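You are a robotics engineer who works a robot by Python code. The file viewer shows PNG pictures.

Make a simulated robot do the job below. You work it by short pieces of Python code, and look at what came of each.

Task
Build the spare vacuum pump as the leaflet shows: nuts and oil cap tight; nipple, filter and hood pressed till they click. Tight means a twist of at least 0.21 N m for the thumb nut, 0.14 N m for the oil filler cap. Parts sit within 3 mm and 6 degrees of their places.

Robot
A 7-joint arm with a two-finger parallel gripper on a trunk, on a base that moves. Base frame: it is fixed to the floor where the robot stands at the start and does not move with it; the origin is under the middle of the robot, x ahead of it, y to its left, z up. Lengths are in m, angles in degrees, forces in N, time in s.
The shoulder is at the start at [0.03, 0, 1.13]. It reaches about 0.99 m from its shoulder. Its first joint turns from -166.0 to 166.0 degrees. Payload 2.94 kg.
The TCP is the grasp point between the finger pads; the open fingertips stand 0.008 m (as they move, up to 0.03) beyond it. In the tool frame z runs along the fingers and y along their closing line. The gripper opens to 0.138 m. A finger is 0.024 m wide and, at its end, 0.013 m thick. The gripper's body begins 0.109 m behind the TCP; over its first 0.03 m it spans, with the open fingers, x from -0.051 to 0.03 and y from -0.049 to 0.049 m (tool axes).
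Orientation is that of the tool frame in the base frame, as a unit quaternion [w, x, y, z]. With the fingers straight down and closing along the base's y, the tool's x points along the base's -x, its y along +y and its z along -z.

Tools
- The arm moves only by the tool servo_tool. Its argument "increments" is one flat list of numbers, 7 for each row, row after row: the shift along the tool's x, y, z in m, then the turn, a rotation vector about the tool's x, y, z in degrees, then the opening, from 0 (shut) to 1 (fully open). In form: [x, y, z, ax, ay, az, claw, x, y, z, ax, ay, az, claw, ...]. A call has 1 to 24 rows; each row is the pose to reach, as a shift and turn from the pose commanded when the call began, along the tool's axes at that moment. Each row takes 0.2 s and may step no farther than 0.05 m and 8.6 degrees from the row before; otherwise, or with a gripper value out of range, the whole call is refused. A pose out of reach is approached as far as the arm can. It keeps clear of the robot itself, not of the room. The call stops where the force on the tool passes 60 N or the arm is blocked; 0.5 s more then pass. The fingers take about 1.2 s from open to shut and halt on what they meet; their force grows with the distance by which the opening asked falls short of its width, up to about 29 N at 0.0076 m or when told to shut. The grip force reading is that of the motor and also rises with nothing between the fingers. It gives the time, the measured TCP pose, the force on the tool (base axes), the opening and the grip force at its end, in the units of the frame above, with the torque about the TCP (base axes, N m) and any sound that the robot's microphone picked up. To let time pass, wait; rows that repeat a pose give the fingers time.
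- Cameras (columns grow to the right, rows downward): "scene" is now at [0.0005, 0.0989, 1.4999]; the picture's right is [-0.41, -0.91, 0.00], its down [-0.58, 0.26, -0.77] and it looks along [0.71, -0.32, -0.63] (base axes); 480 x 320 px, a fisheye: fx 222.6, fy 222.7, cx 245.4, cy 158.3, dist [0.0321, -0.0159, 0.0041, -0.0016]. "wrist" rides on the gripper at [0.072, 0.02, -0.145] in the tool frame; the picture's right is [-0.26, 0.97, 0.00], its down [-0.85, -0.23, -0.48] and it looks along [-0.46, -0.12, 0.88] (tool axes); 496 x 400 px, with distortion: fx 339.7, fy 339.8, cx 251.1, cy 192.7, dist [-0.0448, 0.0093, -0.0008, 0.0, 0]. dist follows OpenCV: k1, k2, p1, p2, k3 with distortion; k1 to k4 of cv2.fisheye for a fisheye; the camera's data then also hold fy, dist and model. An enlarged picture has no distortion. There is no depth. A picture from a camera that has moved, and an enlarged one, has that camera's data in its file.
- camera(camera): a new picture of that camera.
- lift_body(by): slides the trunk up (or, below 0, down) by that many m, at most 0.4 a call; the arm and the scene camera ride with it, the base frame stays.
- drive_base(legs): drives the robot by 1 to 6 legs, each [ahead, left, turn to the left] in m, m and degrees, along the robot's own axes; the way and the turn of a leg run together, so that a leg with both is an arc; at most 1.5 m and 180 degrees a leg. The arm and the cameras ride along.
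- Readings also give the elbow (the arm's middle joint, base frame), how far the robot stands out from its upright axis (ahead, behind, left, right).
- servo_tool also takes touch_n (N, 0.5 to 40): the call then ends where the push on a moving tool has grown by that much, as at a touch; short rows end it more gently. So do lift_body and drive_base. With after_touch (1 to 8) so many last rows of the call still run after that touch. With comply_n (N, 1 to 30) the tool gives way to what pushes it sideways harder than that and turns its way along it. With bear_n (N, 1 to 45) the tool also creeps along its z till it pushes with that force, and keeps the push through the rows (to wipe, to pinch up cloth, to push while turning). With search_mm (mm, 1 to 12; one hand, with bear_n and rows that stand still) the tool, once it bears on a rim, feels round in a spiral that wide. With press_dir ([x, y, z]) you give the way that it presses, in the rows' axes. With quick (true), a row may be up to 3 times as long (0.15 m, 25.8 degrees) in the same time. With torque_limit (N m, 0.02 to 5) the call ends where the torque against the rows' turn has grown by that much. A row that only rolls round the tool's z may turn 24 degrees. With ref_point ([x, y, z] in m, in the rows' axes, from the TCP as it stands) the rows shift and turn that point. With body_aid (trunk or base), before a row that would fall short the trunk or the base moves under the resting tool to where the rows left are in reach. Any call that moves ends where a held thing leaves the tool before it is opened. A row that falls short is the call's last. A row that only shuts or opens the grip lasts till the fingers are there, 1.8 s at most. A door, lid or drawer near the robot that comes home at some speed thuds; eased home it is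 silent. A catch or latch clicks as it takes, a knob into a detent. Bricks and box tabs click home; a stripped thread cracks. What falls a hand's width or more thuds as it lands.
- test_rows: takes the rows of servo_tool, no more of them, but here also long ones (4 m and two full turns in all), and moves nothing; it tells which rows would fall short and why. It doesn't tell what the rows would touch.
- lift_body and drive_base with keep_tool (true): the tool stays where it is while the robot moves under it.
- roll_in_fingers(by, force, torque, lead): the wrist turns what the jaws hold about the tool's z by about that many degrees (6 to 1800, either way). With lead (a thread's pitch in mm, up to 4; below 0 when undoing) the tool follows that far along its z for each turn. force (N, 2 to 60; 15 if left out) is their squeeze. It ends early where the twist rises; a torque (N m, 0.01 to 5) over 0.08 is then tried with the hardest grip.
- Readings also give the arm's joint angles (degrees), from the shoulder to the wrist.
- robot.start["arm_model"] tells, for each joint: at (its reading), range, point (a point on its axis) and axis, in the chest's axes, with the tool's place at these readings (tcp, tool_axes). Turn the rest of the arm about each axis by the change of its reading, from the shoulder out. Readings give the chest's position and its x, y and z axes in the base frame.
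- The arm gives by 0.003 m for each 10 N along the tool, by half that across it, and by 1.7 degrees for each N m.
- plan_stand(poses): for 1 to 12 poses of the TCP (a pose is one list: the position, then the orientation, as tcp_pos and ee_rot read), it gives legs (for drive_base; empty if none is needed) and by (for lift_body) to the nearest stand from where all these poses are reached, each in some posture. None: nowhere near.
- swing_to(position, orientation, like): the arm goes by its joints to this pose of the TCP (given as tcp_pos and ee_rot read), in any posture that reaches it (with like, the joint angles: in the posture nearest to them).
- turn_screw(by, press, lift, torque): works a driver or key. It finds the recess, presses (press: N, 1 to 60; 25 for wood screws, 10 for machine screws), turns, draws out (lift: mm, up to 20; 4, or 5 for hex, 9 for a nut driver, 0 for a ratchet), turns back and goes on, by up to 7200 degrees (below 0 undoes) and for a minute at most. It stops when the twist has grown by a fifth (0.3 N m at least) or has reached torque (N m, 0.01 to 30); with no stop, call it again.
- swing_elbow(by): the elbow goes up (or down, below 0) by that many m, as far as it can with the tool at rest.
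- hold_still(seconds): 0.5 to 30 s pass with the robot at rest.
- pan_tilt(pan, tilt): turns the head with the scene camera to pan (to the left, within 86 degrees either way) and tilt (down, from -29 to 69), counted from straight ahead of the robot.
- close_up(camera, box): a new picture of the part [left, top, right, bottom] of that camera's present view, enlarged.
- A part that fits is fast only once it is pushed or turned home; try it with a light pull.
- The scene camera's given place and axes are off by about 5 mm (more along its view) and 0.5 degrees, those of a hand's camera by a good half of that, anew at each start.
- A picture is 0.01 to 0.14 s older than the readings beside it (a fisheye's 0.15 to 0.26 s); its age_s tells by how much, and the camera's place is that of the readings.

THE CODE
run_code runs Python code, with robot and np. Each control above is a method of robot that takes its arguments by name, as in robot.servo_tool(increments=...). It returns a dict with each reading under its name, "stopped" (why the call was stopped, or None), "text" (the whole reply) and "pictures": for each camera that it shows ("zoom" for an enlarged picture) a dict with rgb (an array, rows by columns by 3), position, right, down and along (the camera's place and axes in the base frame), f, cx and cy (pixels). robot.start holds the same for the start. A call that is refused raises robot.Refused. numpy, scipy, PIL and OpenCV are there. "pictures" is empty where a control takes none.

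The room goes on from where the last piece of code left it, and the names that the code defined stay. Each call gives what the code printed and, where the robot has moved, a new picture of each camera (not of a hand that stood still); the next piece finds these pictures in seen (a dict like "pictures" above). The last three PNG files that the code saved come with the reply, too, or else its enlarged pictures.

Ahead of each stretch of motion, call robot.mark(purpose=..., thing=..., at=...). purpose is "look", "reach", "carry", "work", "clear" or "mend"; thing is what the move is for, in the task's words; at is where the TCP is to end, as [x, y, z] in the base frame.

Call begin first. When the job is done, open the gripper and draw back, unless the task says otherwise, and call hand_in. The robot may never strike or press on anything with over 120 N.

Request:
begin()

```text
The code runs in /workdir/runs/start0.
clock: 0.0
tcp_pos: [0.3536, -0.0053, 1.1924]
ee_rot: [0.001, 0.001, 1.0, 0.0]
wrist_force: [0.0, 0.0, -0.6]
moment: [-0.01, -0.01, 0.01]
gripper_width: 0.1382
grip_force: 0.1
joint angles: [-30.0, -11.0, -26.3, 109.5, -4.9, 80.4, 4.9]
elbow: [0.002, -0.0327, 1.4894]
trunk travel left (down, up): [-0.35, 0.104]
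robot x, y, heading: [-0.0013, -0.0008, 0.1]
stands out: [0.405, 0.283, 0.283, 0.283]
chest position: [0.001, 0.0005, 1.1309]
chest axes: [[1.0, 0.0, 0.0], [0.0, 1.0, 0.0], [0.0, 0.0, 1.0]]
head pan, tilt: [-24.2, 39.3]
at 0 s; pictures: scene, wrist
```

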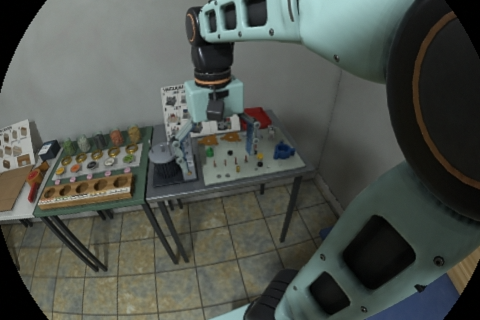

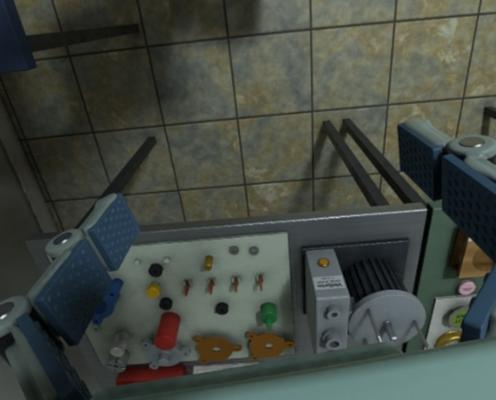

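```python
print(robot.start.keys())
for k,v in robot.start.items():
    if k not in('pictures',): print(k, v)
for k,v in robot.start['pictures'].items():
    print(k,{a:(b if a!='rgb' else b.shape) for a,b in v.items()})
r=robot.close_up(camera='scene',box=[140,70,320,190])
r=robot.close_up(camera='wrist',box=[80,220,300,396])
r=robot.close_up(camera='wrist',box=[240,220,460,396])
```

```text
dict_keys(['stopped', 'text', 'clock', 'tcp_pos', 'ee_rot', 'wrist_force', 'moment', 'gripper_width', 'grip_force', 'joint angles', 'elbow', 'trunk travel left (down, up)', 'robot x, y, heading', 'stands out', 'chest position', 'chest axes', 'head pan, tilt', 'pictures', 'arm_model'])
stopped None
text clock: 0.0
tcp_pos: [0.3536, -0.0053, 1.1924]
ee_rot: [0.001, 0.001, 1.0, 0.0]
wrist_force: [0.0, 0.0, -0.6]
moment: [-0.01, -0.01, 0.01]
gripper_width: 0.1382
grip_force: 0.1
joint angles: [-30.0, -11.0, -26.3, 109.5, -4.9, 80.4, 4.9]
elbow: [0.002, -0.0327, 1.4894]
trunk travel left (down, up): [-0.35, 0.104]
robot x, y, heading: [-0.0013, -0.0008, 0.1]
stands out: [0.405, 0.283, 0.283, 0.283]
chest position: [0.001, 0.0005, 1.1309]
chest axes: [[1.0, 0.0, 0.0], [0.0, 1.0, 0.0], [0.0, 0.0, 1.0]]
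head pan, tilt: [-24.2, 39.3]
clock 0.0
tcp_pos [0.3536, -0.0053, 1.1924]
ee_rot [0.001, 0.001, 1.0, 0.0]
wrist_force [0.0, 0.0, -0.6]
moment [-0.01, -0.01, 0.01]
gripper_width 0.1382
grip_force 0.1
joint angles [-30.0, -11.0, -26.3, 109.5, -4.9, 80.4, 4.9]
elbow [0.002, -0.0327, 1.4894]
trunk travel left (down, up) [-0.35, 0.104]
robot x, y, heading [-0.0013, -0.0008, 0.1]
stands out [0.405, 0.283, 0.283, 0.283]
chest position [0.001, 0.0005, 1.1309]
chest axes [[1.0, 0.0, 0.0], [0.0, 1.0, 0.0], [0.0, 0.0, 1.0]]
head pan, tilt [-24.2, 39.3]
arm_model {'at': [-29.95, -10.99, -26.26, 109.54, -4.91, 80.38, 4.94], 'range': [[-164.0, 164.0], [-84.0, 118.0], [-147.0, 147.0], [2.0, 147.0], [-164.0, 164.0], [-115.0, 115.0], [-172.0, 172.0]], 'point': [[0.03, 0.0, -0.14], [0.03, 0.0, 0.0], [0.0122, -0.0103, 0.106], [0.0042, -0.0323, 0.3592], [0.1201, -0.0253, 0.3741], [0.3539, -0.0051, 0.3343], [0.3539, -0.0051, 0.2643]], 'axis': [[0.0, 0.0, -1.0], [-0.4993, 0.8664, 0.0], [-0.1652, -0.0952, 0.9817], [-0.0715, 0.9939, 0.0843], [0.9823, 0.0848, -0.1672], [-0.0861, 0.9963, -0.0001], [-0.0002, -0.0001, -1.0]], 'slides': [False, False, False, False, False, False, False], 'tcp': [0.3539, -0.0051, 0.0623], 'tool_axes': [[-1.0, 0.0, 0.0002], [0.0, 1.0, -0.0001], [-0.0002, -0.0001, -1.0]]}
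scene {'position': array([5.0000e-04, 9.8900e-02, 1.4999e+00]), 'right': array([-0.4092, -0.9124,  0.    ]), 'down': array([-0.5783,  0.2594, -0.7735]), 'along': array([ 0.7058, -0.3165, -0.6338]), 'f': 222.6, 'cx': 245.4, 'cy': 158.3, 'fy': 222.7, 'dist': array([ 0.0321, -0.0159,  0.0041, -0.0016]), 'model': 'fisheye', 'age_s': 0.206, 'rgb': (320, 480, 3)}
wrist {'position': array([0.2816, 0.0142, 1.3367]), 'right': array([2.627e-01, 9.649e-01, 8.000e-04]), 'down': array([ 0.8491, -0.2315,  0.4747]), 'along': array([ 0.4582, -0.1241, -0.8802]), 'f': 339.7, 'cx': 251.1, 'cy': 192.7, 'fy': 339.8, 'dist': array([-0.0448,  0.0093, -0.0008,  0.    ,  0.    ]), 'model': 'radial', 'age_s': 0.094, 'rgb': (400, 496, 3)}
at 0 s; pictures: 002_zoom.png, 003_zoom.png, 004_zoom.png
```

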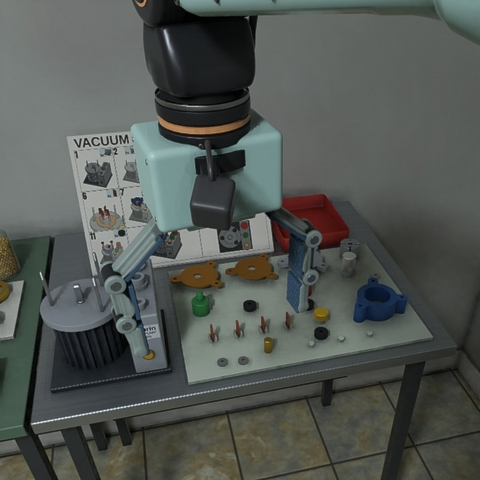

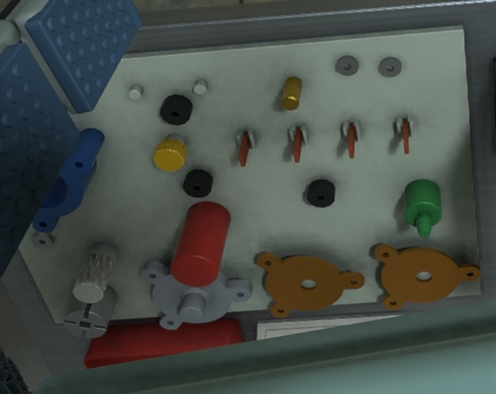

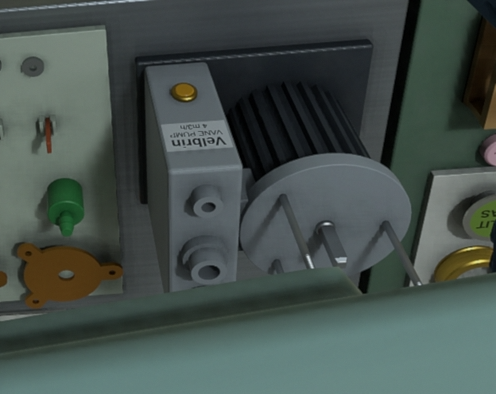

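```python
import numpy as np, cv2, math, os
from scipy.spatial.transform import Rotation as Rot
from PIL import Image
np.set_printoptions(precision=4,suppress=True,linewidth=150)
def ray(p,u,v):
    f=p['f']; fy=p.get('fy',f)
    K=np.array([[f,0,p['cx']],[0,fy,p['cy']],[0,0,1.]])
    pt=np.array([[[u,v]]],float)
    m=p.get('model')
    if m=='fisheye': q=cv2.fisheye.undistortPoints(pt,K,np.array(p['dist'][:4],float))[0,0]
    elif m=='radial': q=cv2.undistortPoints(pt,K,np.array(p['dist'],float))[0,0]
    else: q=np.array([(u-p['cx'])/f,(v-p['cy'])/fy])
    d=np.array(p['right'])*q[0]+np.array(p['down'])*q[1]+np.array(p['along'])
    return np.array(p['position'],float),d/np.linalg.norm(d)
def proj(p,X):
    X=np.atleast_2d(np.array(X,float))
    R=np.array([p['right'],p['down'],p['along']])
    c=(X-np.array(p['position']))@R.T
    f=p['f']; fy=p.get('fy',f)
    K=np.array([[f,0,p['cx']],[0,fy,p['cy']],[0,0,1.]])
    m=p.get('model')
    if m=='fisheye': o=cv2.fisheye.projectPoints(c[None],np.zeros(3),np.zeros(3),K,np.array(p['dist'][:4],float))[0][0]
    elif m=='radial': o=cv2.projectPoints(c,np.zeros(3),np.zeros(3),K,np.array(p['dist'],float))[0][:,0]
    else: o=np.c_[c[:,0]/c[:,2]*f+p['cx'],c[:,1]/c[:,2]*fy+p['cy']]
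    return o
def onz(p,u,v,z):
    o,d=ray(p,u,v); return o+d*(z-o[2])/d[2]
def tri(obs):
    A=np.zeros((3,3));b=np.zeros(3);rs=[]
    for p,u,v in obs:
        o,d=ray(p,u,v);M=np.eye(3)-np.outer(d,d);A+=M;b+=M@o;rs.append((o,M))
    X=np.linalg.solve(A,b)
    return X,[round(float(np.linalg.norm(M@(X-o)))*1000,2) for o,M in rs]
def zoom(cam,box):
    r=robot.close_up(camera=cam,box=[int(round(b)) for b in box]); return r['pictures']['zoom']
s0=zoom('scene',[140,70,320,190]); w0=zoom('wrist',[80,220,300,396]); w1=zoom('wrist',[240,220,460,396])
print({a:(b if a!='rgb' else b.shape) for a,b in s0.items()})
print('washer1',tri([(s0,223,362),(w0,390,67)]))
print('washer2',tri([(s0,243,360),(w0,346,65)]))
print('matcorner',tri([(s0,189,383),(w0,463,29)]))
print('gasket',tri([(s0,199,276),(w0,423,276)]))
print('gasket',tri([(s0,252,268),(w0,308,284)]))
print('yellow btn',tri([(s0,149,355),(w1,184,91)]))
print('shaft top',tri([(s0,77,286),(w1,340,260)]))
for nm,uv in dict(tabFL=(31,424),tabFR=(455,347),tabBL=(55,237),matFR=(432,338),leafletBR=(274,254),blue=(379,300)).items():
    print(nm,onz(s0,*uv,0.75))
```

```text
{'position': array([0.0005, 0.0989, 1.4999]), 'right': array([-0.4092, -0.9124,  0.    ]), 'down': array([-0.5783,  0.2594, -0.7735]), 'along': array([ 0.7058, -0.3165, -0.6338]), 'f': 531.6, 'cx': 285.5, 'cy': 318.5, 'age_s': 0.206, 'rgb': (480, 480, 3)}
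washer1 (array([ 0.6323, -0.0729,  0.8755]), [3.59, 3.59])
washer2 (array([ 0.6124, -0.1021,  0.887 ]), [3.82, 3.82])
matcorner (array([ 0.6293, -0.011 ,  0.8529]), [4.29, 4.29])
gasket (array([ 0.7861, -0.0868,  0.9486]), [4.61, 4.61])
gasket (array([ 0.7091, -0.1571,  0.9954]), [0.57, 0.57])
yellow btn (array([0.6737, 0.0381, 0.8957]), [5.53, 5.53])
shaft top (array([0.8067, 0.1197, 0.968 ]), [6.61, 6.61])
tabFL [0.75   0.2625 0.75  ]
tabFR [ 0.605  -0.5602  0.75  ]
tabBL [1.4151 0.1562 0.75  ]
matFR [ 0.6481 -0.5335  0.75  ]
leafletBR [ 1.0905 -0.357   0.75  ]
blue [ 0.8086 -0.5016  0.75  ]
at 0 s; pictures: 005_zoom.png, 006_zoom.png, 007_zoom.png
```

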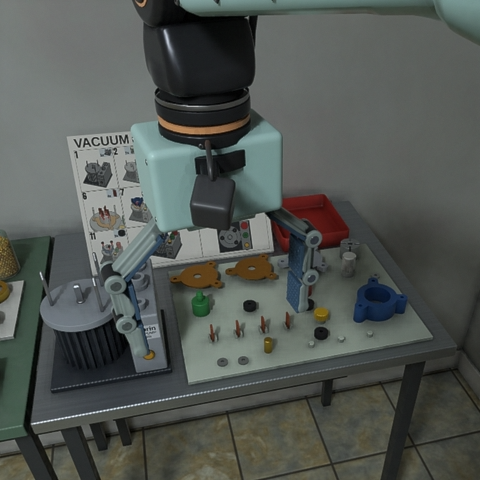

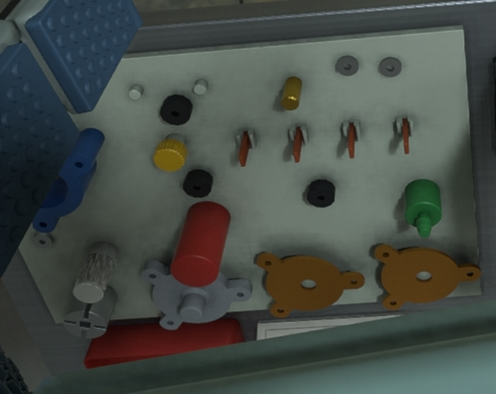

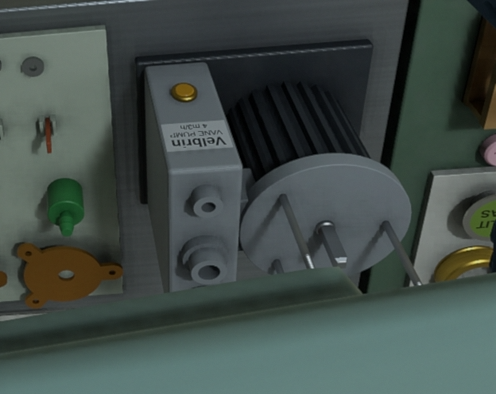

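```python
S=robot.start['pictures']['scene'];W=robot.start['pictures']['wrist']
print('legs scene',onz(S,281,241,0),onz(S,187,262,0),onz(S,178,263,0))
print('legs wrist',onz(W,153,139,0),onz(W,327,123,0),onz(W,346,121,0))
print('yellow',tri([(s0,321,312),(w0,170,157)]))
print('black',tri([(s0,322,331),(w0,176,110)]))
print('black2',tri([(s0,250,304),(w0,321,194)]))
print('pin',tri([(s0,341,338),(w0,135,93)]))
print('pin',tri([(s0,311,343),(w0,200,88)]))
print('tabFL',tri([(s0,31,424),(W,427,205)]))
print('tabFR',tri([(s0,455,347),(W,27,241)]))
z=zoom('scene',[155,75,255,145])
z=zoom('scene',[120,150,340,300])
```

```text
legs scene [ 0.6587 -0.4918  0.    ] [0.7704 0.2135 0.    ] [ 0.7846  0.2791 -0.    ]
legs wrist [ 0.6274 -0.4995  0.    ] [0.7497 0.2055 0.    ] [0.7614 0.2812 0.    ]
yellow (array([ 0.6396, -0.255 ,  0.917 ]), [1.23, 1.23])
black (array([ 0.6084, -0.2413,  0.9022]), [1.6, 1.6])
black2 (array([ 0.6765, -0.1399,  0.9471]), [1.7, 1.7])
pin (array([ 0.5966, -0.2743,  0.8847]), [0.42, 0.42])
pin (array([ 0.5993, -0.218 ,  0.8924]), [0.72, 0.72])
tabFL (array([0.6508, 0.2365, 0.8399]), [8.46, 8.46])
tabFR (array([ 0.5269, -0.4747,  0.846 ]), [0.86, 0.86])
at 0 s; pictures: 008_zoom.png, 009_zoom.png
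```

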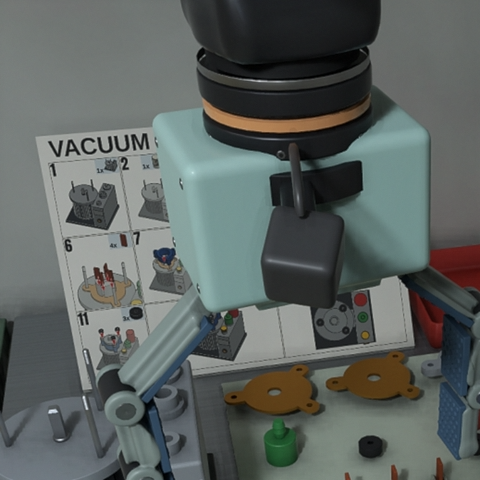

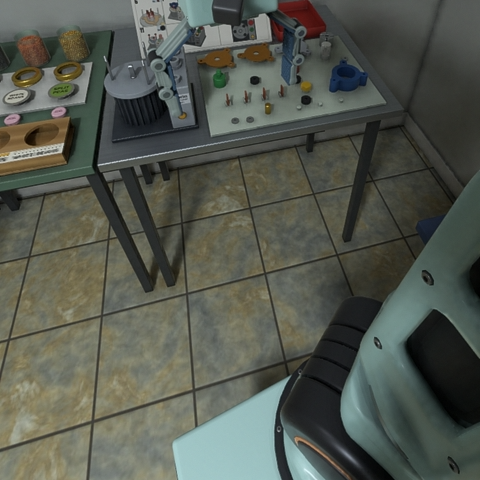

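```python
print(onz(W,139,27,0), onz(S,322,232,0.75), onz(S,322,232,0.45))
z=zoom('scene',[160,82,200,122])
z=zoom('scene',[160,105,200,145])
z=zoom('scene',[200,105,250,145])
```

```text
[ 0.2224 -0.3845  0.    ] [ 0.288  -0.3646  0.75  ] [ 0.403 -0.55   0.45 ]
at 0 s; pictures: 010_zoom.png, 011_zoom.png, 012_zoom.png
```

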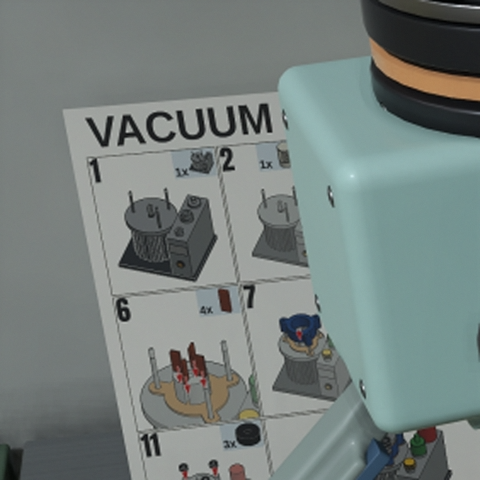

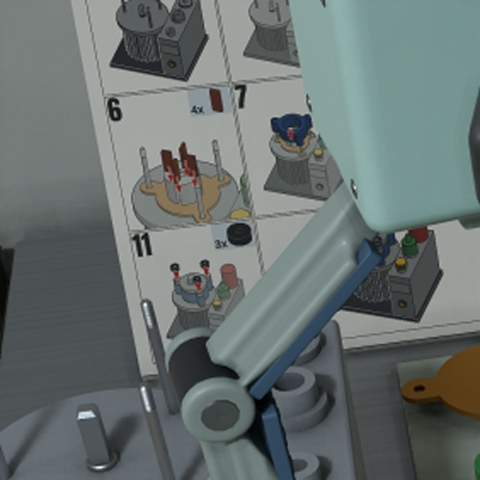

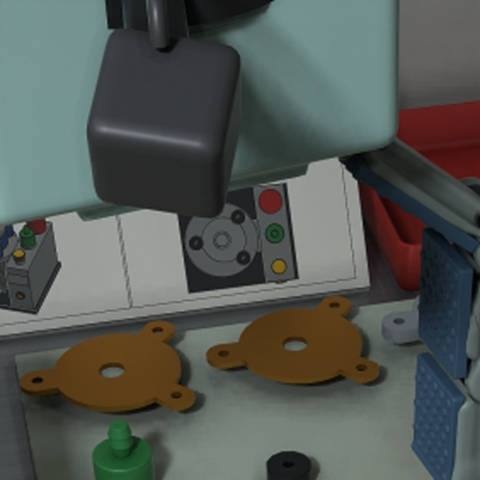

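```python
def show(r,keys=('stopped','clock','tcp_pos','ee_rot','wrist_force','moment','gripper_width','grip_force','joint angles','elbow')):
    print(' | '.join(f"{k}: {r.get(k)}" for k in keys))
robot.mark(purpose='reach',thing='vacuum pump parts on the table',at=[0.71,-0.11,1.19])
r=robot.drive_base(legs=[[0.36,-0.02,-9.7]])
print(r['text'])
```

```text
clock: 2.5
tcp_pos: [0.6926, -0.1177, 1.1931]
ee_rot: [0.0, 0.088, 0.996, 0.0]
wrist_force: [0.1, -0.2, -0.1]
moment: [0.03, 0.02, -0.02]
gripper_width: 0.1382
grip_force: 0.0
joint angles: [-30.0, -11.0, -26.3, 109.5, -4.9, 80.4, 4.9]
elbow: [0.342, -0.0816, 1.4906]
trunk travel left (down, up): [-0.35, 0.104]
robot x, y, heading: [0.3432, -0.0513, -10.1]
stands out: [0.405, 0.283, 0.283, 0.283]
chest position: [0.3465, -0.0512, 1.1302]
chest axes: [[0.9846, -0.1751, -0.0002], [0.1751, 0.9846, 0.0], [0.0002, 0.0, 1.0]]
head pan, tilt: [-24.2, 39.3]
at 3 s; pictures: scene, wrist
```

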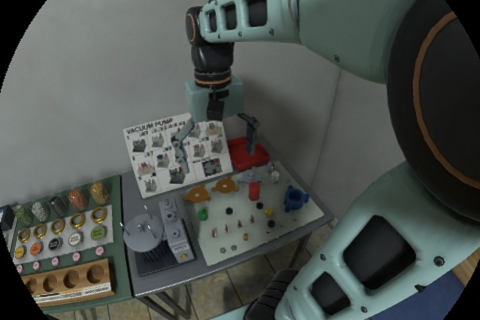

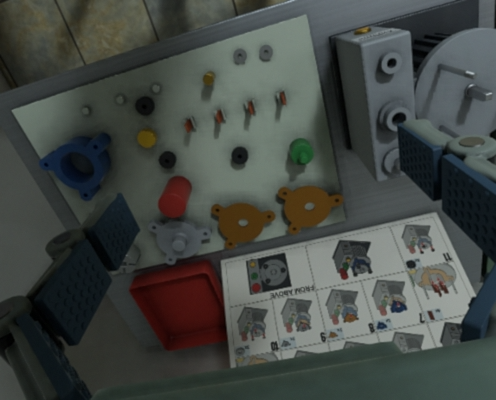

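```python
S1=seen['scene'];W1=seen['wrist']
def save(img,name,scale=1,rot=0):
    im=Image.fromarray(img if isinstance(img,np.ndarray) else img['rgb'])
    if scale!=1: im=im.resize((int(im.width*scale),int(im.height*scale)),Image.BICUBIC)
    if rot: im=im.rotate(rot,expand=True)
    im.save(name)
a=zoom('scene',[118,105,238,205]); save(a,'a.png',2)
b=zoom('scene',[120,115,180,175]); save(b,'b.png',2)
c=zoom('scene',[170,110,230,170]); save(c,'c.png',2)
```

```text
at 3 s; pictures: a.png, b.png, c.png
```

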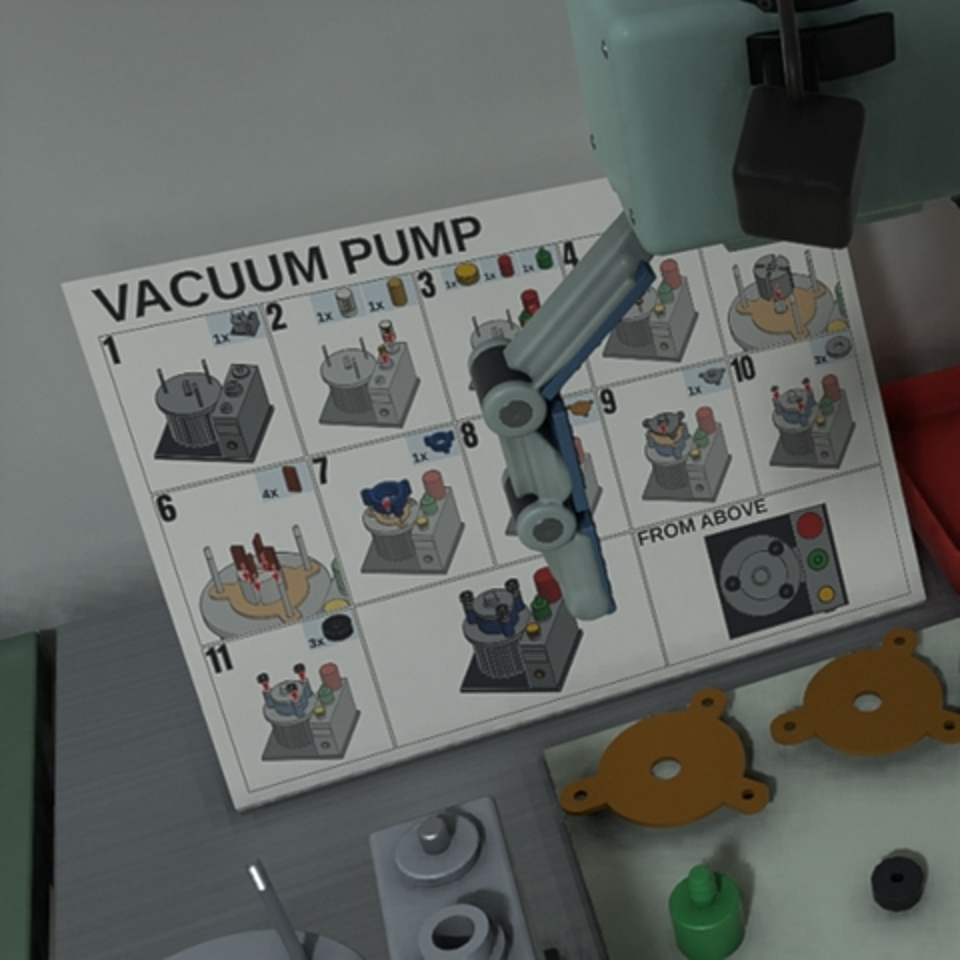

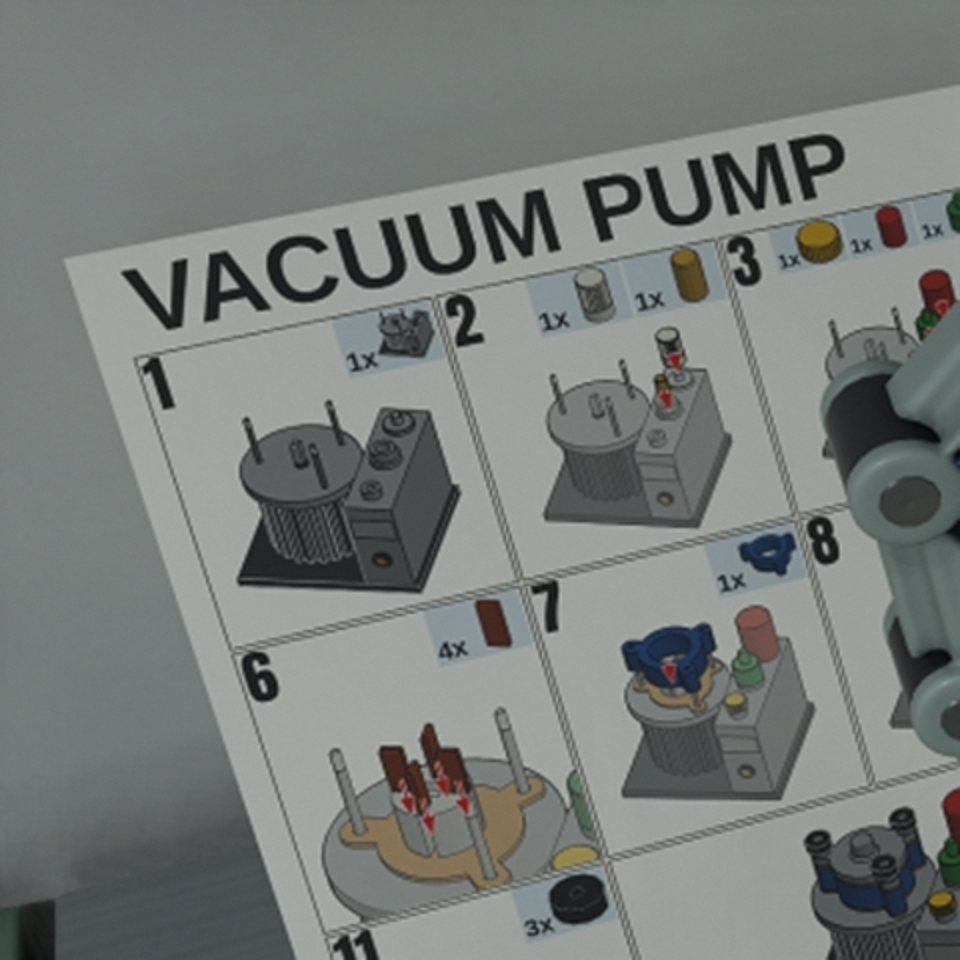

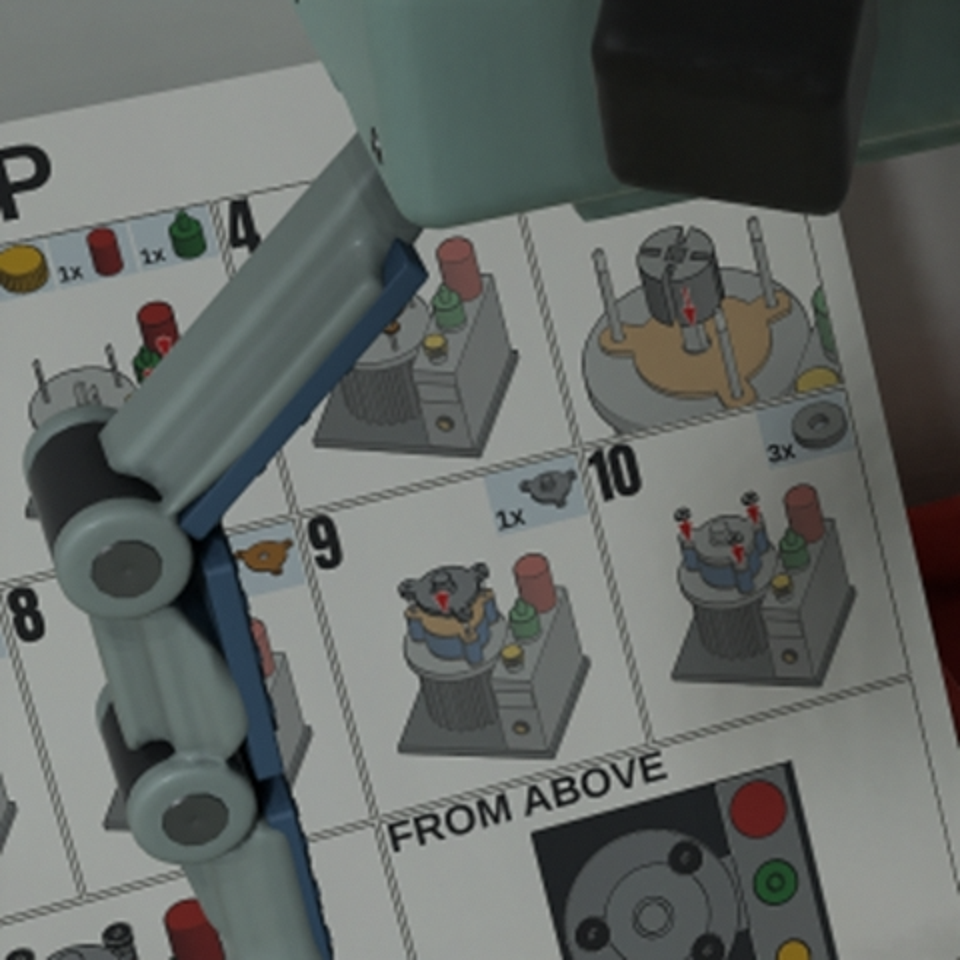

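```python
wa=zoom('wrist',[0,10,200,171]); save(wa,'a.png',2)
wb=zoom('wrist',[160,10,360,171]); save(wb,'b.png',2)
wc=zoom('wrist',[90,140,350,300]); save(wc,'c.png',2)
```

```text
at 3 s; pictures: a.png, b.png, c.png
```

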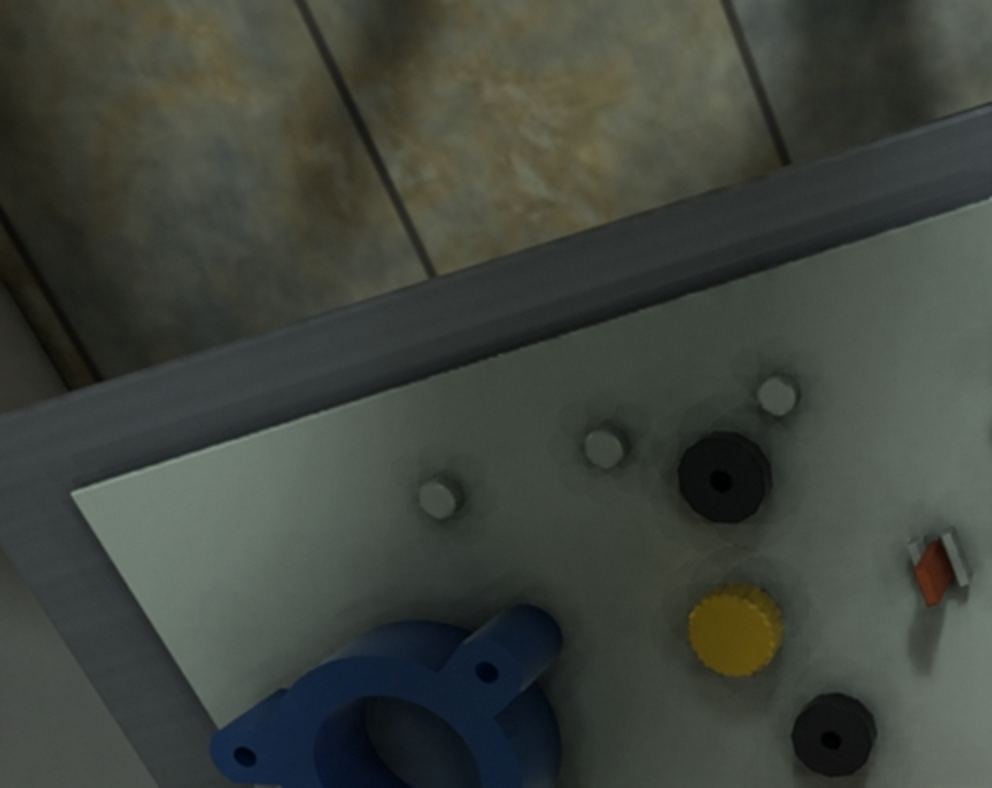

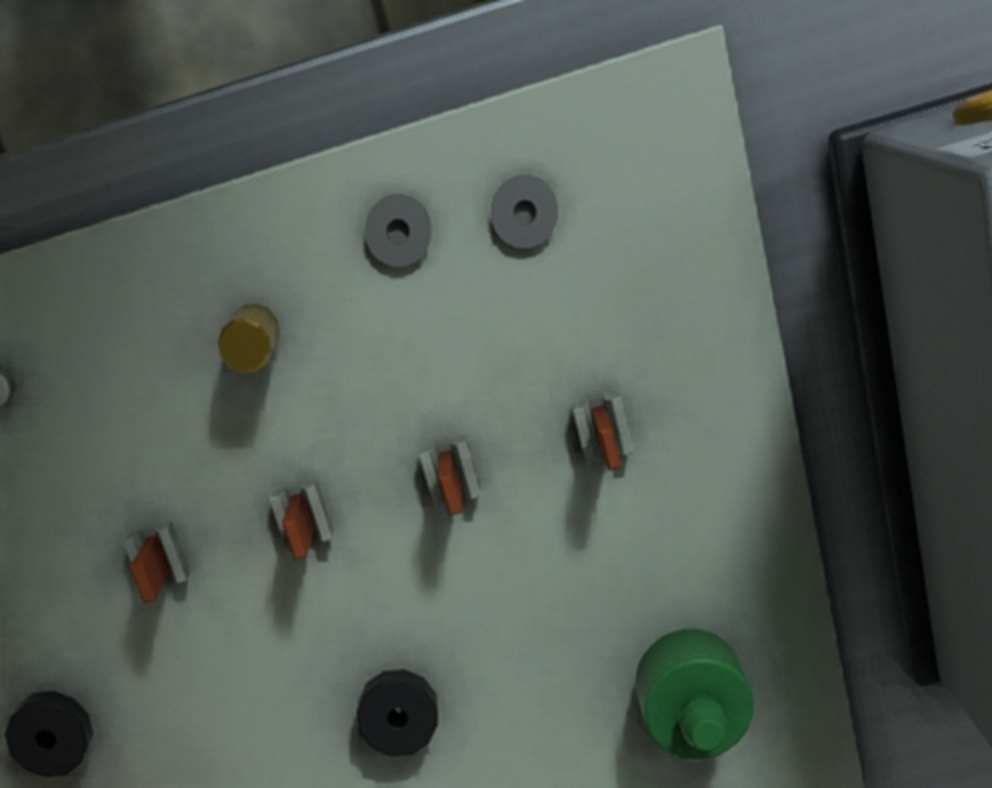

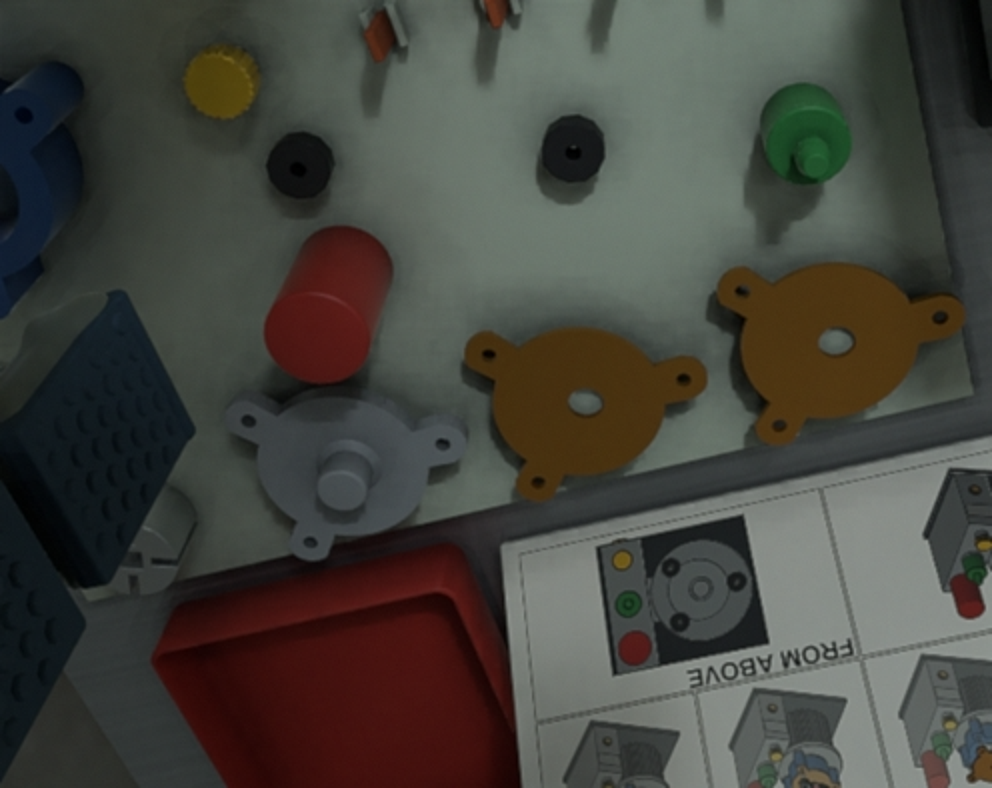

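```python
wd=zoom('wrist',[310,0,496,200]); save(wd,'a.png',2)
sa=zoom('scene',[115,185,210,280]); save(sa,'b.png',2)
sb=zoom('scene',[185,145,325,270]); save(sb,'c.png',2)
```

```text
at 3 s; pictures: a.png, b.png, c.png
```

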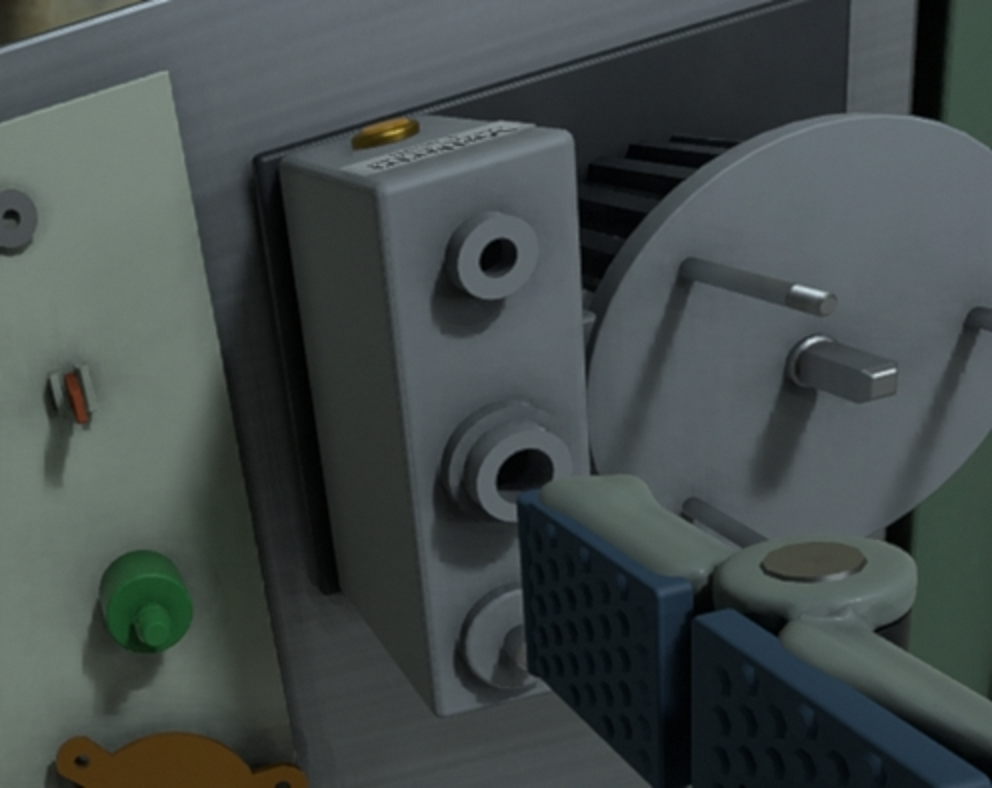

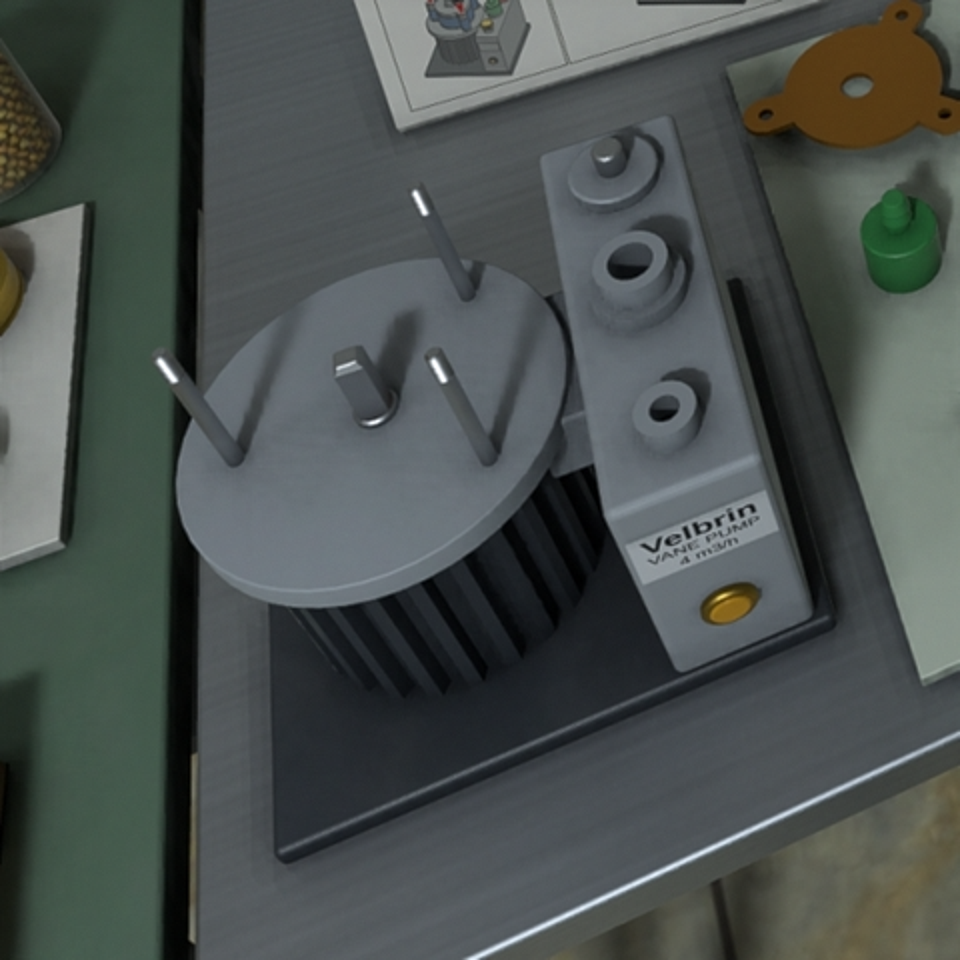

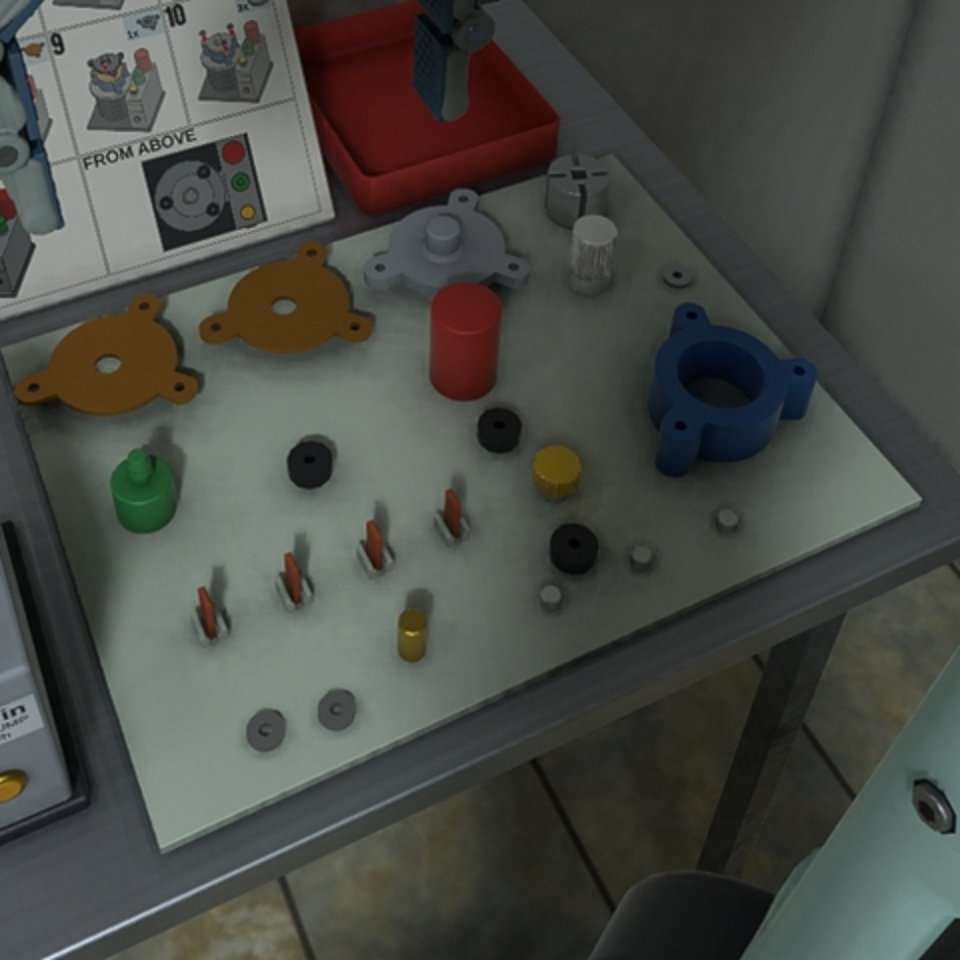

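```python
def T(*obs):
    X,e=tri([(p,(u+0.5)/2-0.5,(v+0.5)/2-0.5) for p,u,v in obs]); return X,e
P0={}
for nm,obs in dict(
 matFL=[(sb,164,851),(wb,721,26)],
 matFR=[(sb,920,499),(wa,72,492)],
 matBL=[(sb,2,349),(wc,972,393)],
 washerA=[(sb,266,730),(wb,524,211)],
 washerB=[(sb,337,709),(wb,398,230)],
 brass=[(sb,412,620),(wb,245,345)],
 nutA=[(sb,309,460),(wb,397,716)],
 nutB=[(sb,499,425),(wa,831,740)],
 nutC=[(sb,574,543),(wa,721,481)],
 cap=[(sb,557,466),(wa,732,633)],
 nipple=[(sb,139,456),(wb,704,731)],
 hood=[(sb,466,307),(wc,317,337)],
 plateA=[(sb,108,364),(wc,836,341)],
 plateB=[(sb,284,306),(wc,585,401)],
 cover=[(sb,443,227),(wc,342,488)],
 ringH1=[(sb,680,426),(wa,486,672)],
 ringH2=[(sb,799,371),(wa,245,756)],
 peg1=[(sb,550,595),(wa,776,396)],
 peg3=[(sb,727,517),(wa,438,498)],
 oilport=[(sa,666,408),(wd,498,257)],
 inport=[(sa,630,262),(wd,525,471)],
 stud1top=[(sa,434,353),(wd,827,303)],
 stud1bot=[(sa,487,459),(wd,690,269)],
 stud2bot=[(sa,466,295),(wd,692,508)],
 stud3bot=[(sa,235,461),(wd,975,320)],
 shaft=[(sa,348,355),(wd,884,383)],
 ).items():
    X,e=T(*obs);P0[nm]=X;print(nm,X,e)
```

```text
matFL [ 0.6619 -0.0187  0.8262] [3.19, 3.19]
matFR [ 0.5871 -0.461   0.8451] [1.08, 1.08]
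matBL [ 0.9977 -0.0722  0.8332] [6.12, 6.12]
washerA [ 0.6807 -0.0866  0.838 ] [3.78, 3.78]
washerB [ 0.6694 -0.1212  0.84  ] [3.45, 3.45]
brass [ 0.6749 -0.1704  0.8692] [3.07, 3.07]
nutA [ 0.7942 -0.1816  0.8625] [4.17, 4.17]
nutB [ 0.7516 -0.2837  0.8671] [2.78, 2.78]
nutC [ 0.6686 -0.272   0.8601] [2.44, 2.44]
cap [ 0.7075 -0.2906  0.8714] [2.38, 2.38]
nipple [ 0.8291 -0.096   0.8895] [4.87, 4.87]
hood [ 0.7983 -0.2915  0.9209] [2.26, 2.26]
plateA [ 0.9268 -0.1179  0.8581] [5.57, 5.57]
plateB [ 0.8948 -0.2247  0.8768] [4.42, 4.42]
cover [ 0.8656 -0.3225  0.9162] [2.05, 2.05]
ringH1 [ 0.684  -0.3595  0.8825] [1.81, 1.81]
ringH2 [ 0.6742 -0.4443  0.8831] [0.77, 0.77]
peg1 [ 0.6558 -0.2466  0.8496] [3.12, 3.12]
peg3 [ 0.6366 -0.3553  0.8544] [1.39, 1.39]
oilport [0.7325 0.0283 0.967 ] [4.13, 4.13]
inport [0.7904 0.0188 0.9761] [4.86, 4.86]
stud1top [0.767  0.0867 1.0061] [4.45, 4.45]
stud1bot [0.7688 0.0874 0.9376] [4.76, 4.76]
stud2bot [0.8435 0.0753 0.9364] [5.12, 5.12]
stud3bot [0.8221 0.1638 0.9331] [4.65, 4.65]
shaft [0.8098 0.1149 0.9736] [4.72, 4.72]
at 3 s; pictures: none, as the robot has not moved
```

```python
def h2(u): return (u+0.5)/2-0.5
print('filter bottom',onz(sb,h2(590),h2(280),0.825),'rotor',onz(sb,h2(577),h2(205),0.825),'washerC',onz(sb,h2(677),h2(275),0.828))
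print('filter start', tri([(w0,90,290),(sb,h2(594),h2(232))]), 'rotor',tri([(w0,86,322),(sb,h2(577),h2(175))]))
R0=np.array([[-1,0,0],[0,1,0],[0,0,-1.]])
def Rz(a): return Rot.from_euler('z',a,degrees=True).as_matrix()
def Rdown(yaw): return Rz(yaw)@R0
def q2R(q): return Rot.from_quat([q[1],q[2],q[3],q[0]]).as_matrix()
def R2q(R):
    q=Rot.from_matrix(R).as_quat(); return [float(q[3]),float(q[0]),float(q[1]),float(q[2])]
def yawof(R): 
    M=R@R0.T; return math.degrees(math.atan2(M[1,0]-M[0,1],M[0,0]+M[1,1]))
def tiltof(R):
    z=R[:,2]; return np.degrees([z[0],z[1]])
st={'r':r,'claw':1.0}
WMAX=0.138
def upd(r):
    st['r']=r; return r
def pos(): return np.array(st['r']['tcp_pos'],float)
def ori(): return q2R(st['r']['ee_rot'])
def brief(r):
    R=q2R(r['ee_rot'])
    print('t',r.get('clock'),'stop:',r.get('stopped'),'| pos',r['tcp_pos'],'yaw %.1f'%yawof(R),'tilt',np.round(tiltof(R),2),'| F',r['wrist_force'],'M',r['moment'],'| w',r['gripper_width'],'g',r['grip_force'],'| q',r['joint angles'],'el',r['elbow'])
    known=('clock','tcp_pos','ee_rot','wrist_force','moment','gripper_width','grip_force','joint angles','elbow','trunk travel','robot x','stands out','chest ','head pan')
    for l in r['text'].split('\n'):
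        if not l.startswith(known): print('   >>',l)
def rows_from(poses):
    p0=pos();Ra=ori();out=[]
    for p,R,c in poses:
        out+=list(Ra.T@(np.array(p)-p0))+list(Rot.from_matrix(Ra.T@R).as_rotvec(degrees=True))+[float(np.clip(c,0,1))]
    return [round(float(x),6) for x in out]
def plan(wps,yaw=None,w=None,step=0.042,astep=7.5,blend=0.04,rot_span=(0,1),w_span=(0,1),R=None,nmin=2,ease=True):
    """smooth path through waypoints (corners rounded); yaw and opening change on the way"""
    P=[pos()]+[np.array(p,float) for p in wps]
    pts=[P[0]]
    for i in range(1,len(P)-1):
        a,b,c=P[i-1],P[i],P[i+1]
        la,lc=np.linalg.norm(b-a),np.linalg.norm(c-b)
        bl=blend[i-1] if hasattr(blend,'__len__') else blend
        da=min(bl,la*(0.5 if i>1 else 0.9)); dc=min(bl*1.5,lc*(0.5 if i<len(P)-2 else 0.9))
        s=b+(a-b)*da/max(la,1e-9); e=b+(c-b)*dc/max(lc,1e-9)
        for t in np.linspace(0,1,15): pts.append((1-t)**2*s+2*t*(1-t)*b+t*t*e)
    pts.append(P[-1]); pts=np.array(pts)
    L=np.r_[0,np.cumsum(np.linalg.norm(np.diff(pts,axis=0),axis=1)+1e-9)]
    Ra=ori()
    Rb=R if R is not None else (Rdown(yaw) if yaw is not None else Ra)
    rv=Rot.from_matrix(Ra.T@Rb).as_rotvec()
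    c0=st['claw']; c1=c0 if w is None else min(1,w/WMAX)
    for n in range(nmin,80):
        t=np.arange(1,n+1)/n
        if ease and n>=3:
            v=np.minimum(1,np.minimum((np.arange(n)+0.8)/2.3,(n-np.arange(n)-0.3)/2.6)); s=np.cumsum(v)/v.sum()
        else: s=t
        fr=np.clip((s-rot_span[0])/(rot_span[1]-rot_span[0]),0,1)
        fw=np.clip((s-w_span[0])/(w_span[1]-w_span[0]),0,1)
        if np.diff(np.r_[0,s]).max()*L[-1]<=step and np.degrees(np.linalg.norm(rv))*np.diff(np.r_[0,fr]).max()<=astep: break
    out=[]
    for k in range(n):
        p=np.array([np.interp(s[k]*L[-1],L,pts[:,j]) for j in range(3)])
        out.append((p,Ra@Rot.from_rotvec(rv*fr[k]).as_matrix(),c0+(c1-c0)*fw[k]))
    return out
def run(poses,quiet=False,**kw):
    while poses:
        part,poses=poses[:24],poses[24:]
        r=upd(robot.servo_tool(increments=rows_from(part),**kw)); st['claw']=part[-1][2]
        if not quiet: brief(r)
        if r['stopped']: break
    return r
def go(wps,kw={},**k): return run(plan(wps,**k),**kw)
def test(poses):
    print(robot.test_rows(increments=rows_from(poses[:24]))['text'])
pl=plan([[0.83,-0.39,1.02]],yaw=-20,w=0.05)
print(len(pl)); test(pl)
```

```text
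filter bottom [ 0.8427 -0.431   0.825 ] rotor [ 0.9076 -0.4731  0.825 ] washerC [ 0.8103 -0.4819  0.828 ]
filter start (array([ 0.8906, -0.481 ,  0.8083]), [3.28, 3.28]) rotor (array([ 0.9633, -0.5279,  0.7893]), [4.02, 4.02])
11
every row is in reach
at 3 s; pictures: scene, wrist
```

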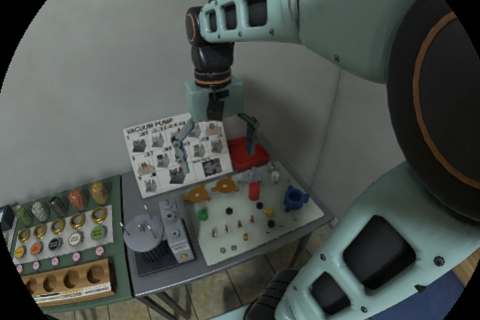

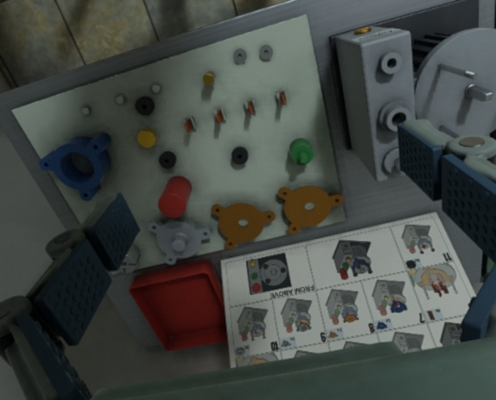

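```python
robot.mark(purpose='reach',thing='filter',at=[0.83,-0.415,0.99])
r=go([[0.83,-0.415,0.99]],yaw=-10,w=0.055)
```

```text
t 5.9 stop: None | pos [0.8294, -0.4156, 0.9889] yaw -10.0 tilt [0.12 0.1 ] | F [-1.2, 0.1, -0.6] M [0.01, 0.01, 0.0] | w 0.0551 g 0.0 | q [8.3, 42.5, -32.5, 78.4, 23.7, 65.8, -43.7] el [0.6185, -0.1568, 1.3775]
   >> joints allow a turn about the tool's z of: [240.0, -170.0]
at 6 s; pictures: scene, wrist
```

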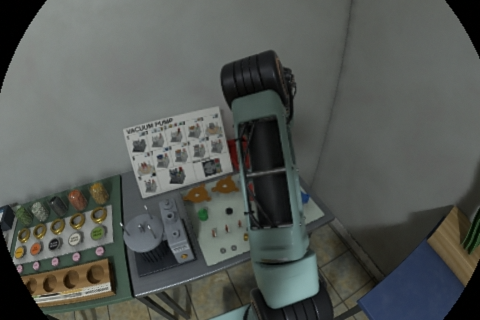

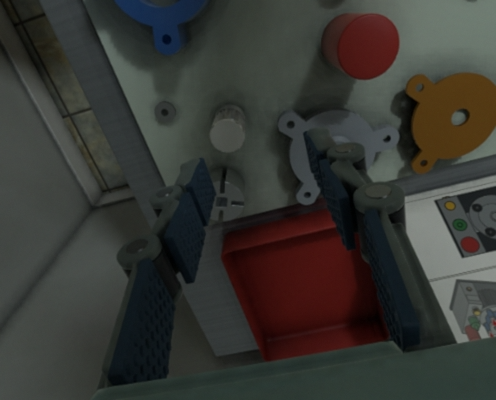

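```python
S2=seen['scene'];W2=seen['wrist']
a=zoom('scene',[155,108,200,153]); save(a,'a.png',2)
b=zoom('scene',[182,103,232,153]); save(b,'b.png',2)
c=zoom('scene',[135,135,200,200]); save(c,'c.png',2)
```

```text
at 6 s; pictures: a.png, b.png, c.png
```

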